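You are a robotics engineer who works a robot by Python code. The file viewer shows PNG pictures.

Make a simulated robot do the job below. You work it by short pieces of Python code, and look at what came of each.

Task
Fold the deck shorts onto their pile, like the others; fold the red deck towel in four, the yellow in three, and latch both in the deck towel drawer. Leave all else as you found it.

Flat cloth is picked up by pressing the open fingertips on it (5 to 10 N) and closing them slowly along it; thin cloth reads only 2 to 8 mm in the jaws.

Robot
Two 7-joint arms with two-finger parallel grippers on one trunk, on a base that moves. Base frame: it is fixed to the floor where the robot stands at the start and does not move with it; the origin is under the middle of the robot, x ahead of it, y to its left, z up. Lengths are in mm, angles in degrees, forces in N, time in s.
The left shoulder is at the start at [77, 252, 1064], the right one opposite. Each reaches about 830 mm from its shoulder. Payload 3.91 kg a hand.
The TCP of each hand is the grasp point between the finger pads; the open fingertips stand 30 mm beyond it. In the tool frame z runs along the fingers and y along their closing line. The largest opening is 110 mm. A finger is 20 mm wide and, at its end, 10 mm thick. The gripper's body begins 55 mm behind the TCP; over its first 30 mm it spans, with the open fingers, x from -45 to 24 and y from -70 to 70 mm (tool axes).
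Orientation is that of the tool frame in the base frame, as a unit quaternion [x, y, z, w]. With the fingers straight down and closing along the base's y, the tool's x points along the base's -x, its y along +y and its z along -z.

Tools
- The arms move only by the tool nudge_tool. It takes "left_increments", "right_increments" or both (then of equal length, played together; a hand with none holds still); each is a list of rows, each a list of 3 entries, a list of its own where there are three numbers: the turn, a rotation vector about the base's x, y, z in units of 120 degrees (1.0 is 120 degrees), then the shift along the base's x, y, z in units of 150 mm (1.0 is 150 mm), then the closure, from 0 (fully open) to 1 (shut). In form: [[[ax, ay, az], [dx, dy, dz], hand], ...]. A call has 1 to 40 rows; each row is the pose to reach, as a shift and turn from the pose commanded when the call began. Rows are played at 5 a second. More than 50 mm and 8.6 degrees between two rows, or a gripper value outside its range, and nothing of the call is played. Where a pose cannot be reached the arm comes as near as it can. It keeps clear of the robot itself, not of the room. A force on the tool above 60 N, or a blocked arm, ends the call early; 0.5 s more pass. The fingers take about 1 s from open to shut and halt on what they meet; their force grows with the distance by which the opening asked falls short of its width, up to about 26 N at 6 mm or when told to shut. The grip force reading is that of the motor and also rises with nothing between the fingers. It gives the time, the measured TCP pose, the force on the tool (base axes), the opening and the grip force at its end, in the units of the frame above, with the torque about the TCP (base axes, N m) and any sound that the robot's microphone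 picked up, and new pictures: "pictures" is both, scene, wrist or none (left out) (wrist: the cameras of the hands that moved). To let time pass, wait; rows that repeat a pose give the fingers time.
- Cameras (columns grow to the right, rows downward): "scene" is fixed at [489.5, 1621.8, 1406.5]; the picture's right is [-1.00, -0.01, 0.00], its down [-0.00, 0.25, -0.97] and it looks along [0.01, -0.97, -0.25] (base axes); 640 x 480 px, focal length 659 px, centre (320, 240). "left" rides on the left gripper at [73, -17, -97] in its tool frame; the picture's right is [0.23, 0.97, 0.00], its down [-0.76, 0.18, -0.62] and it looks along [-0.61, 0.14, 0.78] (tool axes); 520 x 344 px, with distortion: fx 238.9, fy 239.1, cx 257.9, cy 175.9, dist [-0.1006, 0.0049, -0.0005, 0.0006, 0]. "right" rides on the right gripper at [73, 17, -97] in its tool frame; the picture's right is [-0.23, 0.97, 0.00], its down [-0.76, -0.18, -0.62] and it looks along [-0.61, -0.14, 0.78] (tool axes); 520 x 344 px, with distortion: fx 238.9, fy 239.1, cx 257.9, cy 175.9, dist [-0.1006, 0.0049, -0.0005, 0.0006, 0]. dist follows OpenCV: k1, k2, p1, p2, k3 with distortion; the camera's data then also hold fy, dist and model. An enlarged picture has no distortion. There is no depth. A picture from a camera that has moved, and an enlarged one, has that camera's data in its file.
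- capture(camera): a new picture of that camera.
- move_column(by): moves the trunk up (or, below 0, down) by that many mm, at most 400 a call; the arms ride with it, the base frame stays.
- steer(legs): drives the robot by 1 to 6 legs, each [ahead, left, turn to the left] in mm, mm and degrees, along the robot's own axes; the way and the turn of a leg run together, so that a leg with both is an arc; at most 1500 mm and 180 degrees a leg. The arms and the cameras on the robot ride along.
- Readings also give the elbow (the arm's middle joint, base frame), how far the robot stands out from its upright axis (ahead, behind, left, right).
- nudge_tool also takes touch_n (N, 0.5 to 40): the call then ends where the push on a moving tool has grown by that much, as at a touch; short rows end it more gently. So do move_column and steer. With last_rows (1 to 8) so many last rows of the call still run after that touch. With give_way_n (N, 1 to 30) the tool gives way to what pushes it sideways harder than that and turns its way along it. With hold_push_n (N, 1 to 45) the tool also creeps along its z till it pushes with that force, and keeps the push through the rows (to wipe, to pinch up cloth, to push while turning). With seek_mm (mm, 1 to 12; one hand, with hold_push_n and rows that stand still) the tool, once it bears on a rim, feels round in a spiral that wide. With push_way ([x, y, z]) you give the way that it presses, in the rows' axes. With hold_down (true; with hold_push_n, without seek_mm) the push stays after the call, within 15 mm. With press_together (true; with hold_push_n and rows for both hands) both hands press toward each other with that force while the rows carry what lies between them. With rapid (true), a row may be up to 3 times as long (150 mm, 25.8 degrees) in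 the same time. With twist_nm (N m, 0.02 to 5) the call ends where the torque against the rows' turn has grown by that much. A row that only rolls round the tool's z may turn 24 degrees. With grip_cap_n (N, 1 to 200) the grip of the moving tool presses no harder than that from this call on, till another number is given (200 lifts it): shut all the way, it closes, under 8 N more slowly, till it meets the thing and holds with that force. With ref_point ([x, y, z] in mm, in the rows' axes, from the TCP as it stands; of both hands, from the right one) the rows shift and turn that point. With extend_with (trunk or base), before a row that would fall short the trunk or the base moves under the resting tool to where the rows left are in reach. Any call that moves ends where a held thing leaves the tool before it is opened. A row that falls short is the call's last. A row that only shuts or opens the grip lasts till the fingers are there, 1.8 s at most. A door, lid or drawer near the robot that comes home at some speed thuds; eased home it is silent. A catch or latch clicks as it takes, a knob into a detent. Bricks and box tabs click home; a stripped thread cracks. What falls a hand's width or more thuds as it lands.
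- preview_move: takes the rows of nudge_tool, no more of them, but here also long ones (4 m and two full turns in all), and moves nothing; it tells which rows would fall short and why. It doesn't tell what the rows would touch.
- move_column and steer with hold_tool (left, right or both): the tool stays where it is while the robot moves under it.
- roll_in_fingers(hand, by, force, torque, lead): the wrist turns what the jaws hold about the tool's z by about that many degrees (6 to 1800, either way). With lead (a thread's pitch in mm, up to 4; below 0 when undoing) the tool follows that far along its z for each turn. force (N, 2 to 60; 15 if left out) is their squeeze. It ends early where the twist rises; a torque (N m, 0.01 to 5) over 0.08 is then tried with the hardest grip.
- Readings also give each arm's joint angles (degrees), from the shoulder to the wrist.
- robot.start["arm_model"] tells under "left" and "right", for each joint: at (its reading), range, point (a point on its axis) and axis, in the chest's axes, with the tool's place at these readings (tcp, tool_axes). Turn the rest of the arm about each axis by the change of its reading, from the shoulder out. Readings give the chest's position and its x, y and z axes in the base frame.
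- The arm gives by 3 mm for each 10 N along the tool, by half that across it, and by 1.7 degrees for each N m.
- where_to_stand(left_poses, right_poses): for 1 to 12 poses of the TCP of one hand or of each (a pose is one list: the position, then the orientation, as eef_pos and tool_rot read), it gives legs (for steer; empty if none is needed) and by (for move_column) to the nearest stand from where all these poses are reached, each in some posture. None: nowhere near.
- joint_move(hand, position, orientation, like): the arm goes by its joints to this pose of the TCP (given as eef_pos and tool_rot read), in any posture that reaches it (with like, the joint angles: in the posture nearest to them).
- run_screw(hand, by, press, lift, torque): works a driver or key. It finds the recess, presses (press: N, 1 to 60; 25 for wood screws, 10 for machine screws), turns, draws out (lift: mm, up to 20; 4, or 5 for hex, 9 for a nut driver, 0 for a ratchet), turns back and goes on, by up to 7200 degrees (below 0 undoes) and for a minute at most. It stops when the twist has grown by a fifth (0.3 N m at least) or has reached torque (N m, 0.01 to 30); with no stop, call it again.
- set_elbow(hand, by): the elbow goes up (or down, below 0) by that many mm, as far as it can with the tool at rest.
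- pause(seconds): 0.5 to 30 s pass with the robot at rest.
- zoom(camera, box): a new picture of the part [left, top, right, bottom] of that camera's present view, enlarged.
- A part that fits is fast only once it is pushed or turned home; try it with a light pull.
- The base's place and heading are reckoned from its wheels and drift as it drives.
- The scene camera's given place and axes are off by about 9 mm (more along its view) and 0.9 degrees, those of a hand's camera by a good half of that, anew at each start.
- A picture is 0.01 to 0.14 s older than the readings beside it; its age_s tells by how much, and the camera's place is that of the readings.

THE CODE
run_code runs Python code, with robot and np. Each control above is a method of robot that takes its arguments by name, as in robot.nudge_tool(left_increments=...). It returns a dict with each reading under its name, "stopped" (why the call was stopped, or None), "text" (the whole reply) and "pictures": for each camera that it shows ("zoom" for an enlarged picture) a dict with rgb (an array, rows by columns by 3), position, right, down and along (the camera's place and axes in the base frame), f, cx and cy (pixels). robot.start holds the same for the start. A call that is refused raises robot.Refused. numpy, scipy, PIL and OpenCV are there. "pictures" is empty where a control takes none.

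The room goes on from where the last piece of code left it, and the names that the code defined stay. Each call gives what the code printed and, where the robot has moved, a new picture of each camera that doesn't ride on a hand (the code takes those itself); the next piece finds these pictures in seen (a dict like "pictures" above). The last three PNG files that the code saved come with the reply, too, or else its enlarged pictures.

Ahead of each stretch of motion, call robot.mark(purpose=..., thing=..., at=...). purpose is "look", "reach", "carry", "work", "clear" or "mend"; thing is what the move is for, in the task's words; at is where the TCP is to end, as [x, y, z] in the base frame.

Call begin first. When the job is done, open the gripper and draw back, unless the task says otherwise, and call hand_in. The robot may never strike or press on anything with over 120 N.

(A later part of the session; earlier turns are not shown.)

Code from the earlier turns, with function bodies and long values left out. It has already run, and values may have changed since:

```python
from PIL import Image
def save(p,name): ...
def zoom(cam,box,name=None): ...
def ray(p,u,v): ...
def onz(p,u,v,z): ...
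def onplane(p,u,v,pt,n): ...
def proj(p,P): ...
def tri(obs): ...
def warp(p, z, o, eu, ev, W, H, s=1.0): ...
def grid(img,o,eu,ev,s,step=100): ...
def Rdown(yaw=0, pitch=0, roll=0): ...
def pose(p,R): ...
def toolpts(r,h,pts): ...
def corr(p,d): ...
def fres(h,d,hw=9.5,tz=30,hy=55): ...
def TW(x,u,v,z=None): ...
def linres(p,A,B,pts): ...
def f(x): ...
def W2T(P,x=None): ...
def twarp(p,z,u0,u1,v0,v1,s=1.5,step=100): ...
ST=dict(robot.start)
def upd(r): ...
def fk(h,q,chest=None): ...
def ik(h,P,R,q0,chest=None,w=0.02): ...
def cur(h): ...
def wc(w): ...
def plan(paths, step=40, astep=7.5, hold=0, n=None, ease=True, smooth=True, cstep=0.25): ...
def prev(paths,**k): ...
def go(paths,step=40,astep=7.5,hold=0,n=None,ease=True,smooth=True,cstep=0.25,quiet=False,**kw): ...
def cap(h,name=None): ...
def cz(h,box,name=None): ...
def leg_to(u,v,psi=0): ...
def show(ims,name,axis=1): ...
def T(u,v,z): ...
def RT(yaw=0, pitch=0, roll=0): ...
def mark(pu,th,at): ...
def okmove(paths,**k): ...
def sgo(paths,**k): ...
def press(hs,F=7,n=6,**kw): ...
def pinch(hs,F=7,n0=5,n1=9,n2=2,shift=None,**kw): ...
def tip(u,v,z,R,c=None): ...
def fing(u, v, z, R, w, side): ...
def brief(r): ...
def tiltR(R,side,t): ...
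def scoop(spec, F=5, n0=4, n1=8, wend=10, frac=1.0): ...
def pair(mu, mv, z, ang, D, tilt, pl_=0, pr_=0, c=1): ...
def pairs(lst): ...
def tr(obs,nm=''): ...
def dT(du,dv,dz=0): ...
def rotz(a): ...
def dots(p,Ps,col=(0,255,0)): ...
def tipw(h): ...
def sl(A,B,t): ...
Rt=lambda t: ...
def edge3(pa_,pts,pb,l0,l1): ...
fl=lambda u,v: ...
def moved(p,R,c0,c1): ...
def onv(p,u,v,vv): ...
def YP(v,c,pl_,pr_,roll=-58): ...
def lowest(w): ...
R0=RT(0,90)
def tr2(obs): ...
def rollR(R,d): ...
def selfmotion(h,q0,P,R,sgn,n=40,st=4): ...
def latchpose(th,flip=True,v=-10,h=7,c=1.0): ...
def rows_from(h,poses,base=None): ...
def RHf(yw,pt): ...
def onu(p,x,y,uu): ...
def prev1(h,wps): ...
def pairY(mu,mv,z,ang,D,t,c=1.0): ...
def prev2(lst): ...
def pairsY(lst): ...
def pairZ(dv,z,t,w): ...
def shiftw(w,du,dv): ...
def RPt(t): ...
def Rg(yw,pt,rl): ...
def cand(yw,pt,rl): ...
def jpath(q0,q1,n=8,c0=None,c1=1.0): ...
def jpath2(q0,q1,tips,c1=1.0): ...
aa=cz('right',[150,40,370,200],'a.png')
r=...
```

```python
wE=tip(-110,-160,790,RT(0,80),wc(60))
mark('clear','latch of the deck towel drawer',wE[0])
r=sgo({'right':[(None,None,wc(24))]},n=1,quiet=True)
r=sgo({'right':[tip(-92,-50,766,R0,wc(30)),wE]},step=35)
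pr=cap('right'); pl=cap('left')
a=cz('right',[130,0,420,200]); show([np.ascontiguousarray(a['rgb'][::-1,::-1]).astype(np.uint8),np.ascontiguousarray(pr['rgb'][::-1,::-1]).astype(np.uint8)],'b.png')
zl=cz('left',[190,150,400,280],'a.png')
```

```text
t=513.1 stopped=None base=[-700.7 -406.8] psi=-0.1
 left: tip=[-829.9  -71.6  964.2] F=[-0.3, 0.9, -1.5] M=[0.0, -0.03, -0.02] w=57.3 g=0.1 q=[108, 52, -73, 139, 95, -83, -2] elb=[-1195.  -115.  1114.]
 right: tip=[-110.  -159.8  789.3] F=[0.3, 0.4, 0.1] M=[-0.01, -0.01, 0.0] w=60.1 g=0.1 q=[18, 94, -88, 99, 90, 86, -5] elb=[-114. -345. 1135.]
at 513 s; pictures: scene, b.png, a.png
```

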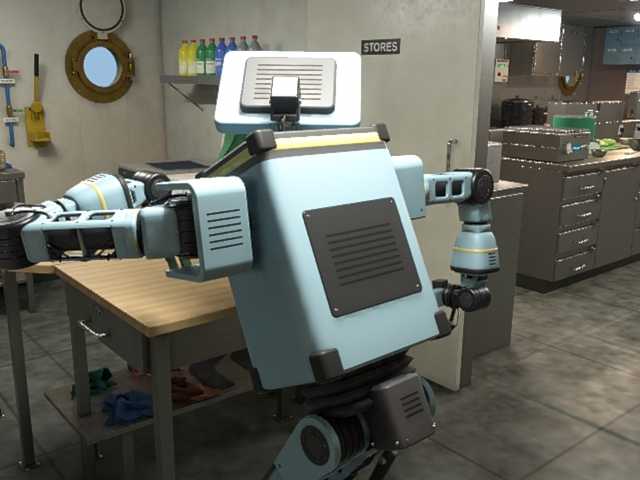

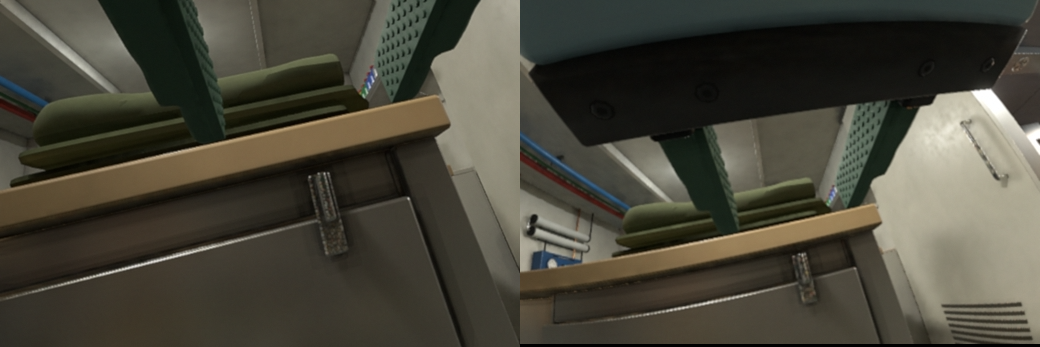

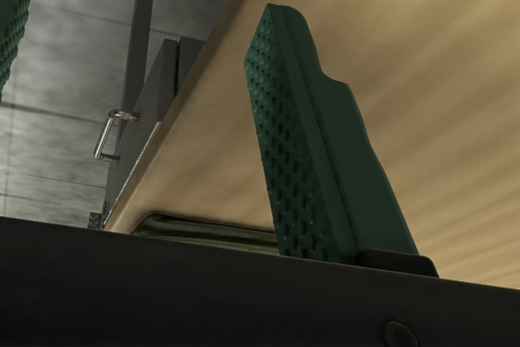

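Request:
hand_in()

```text
Handed in.
```

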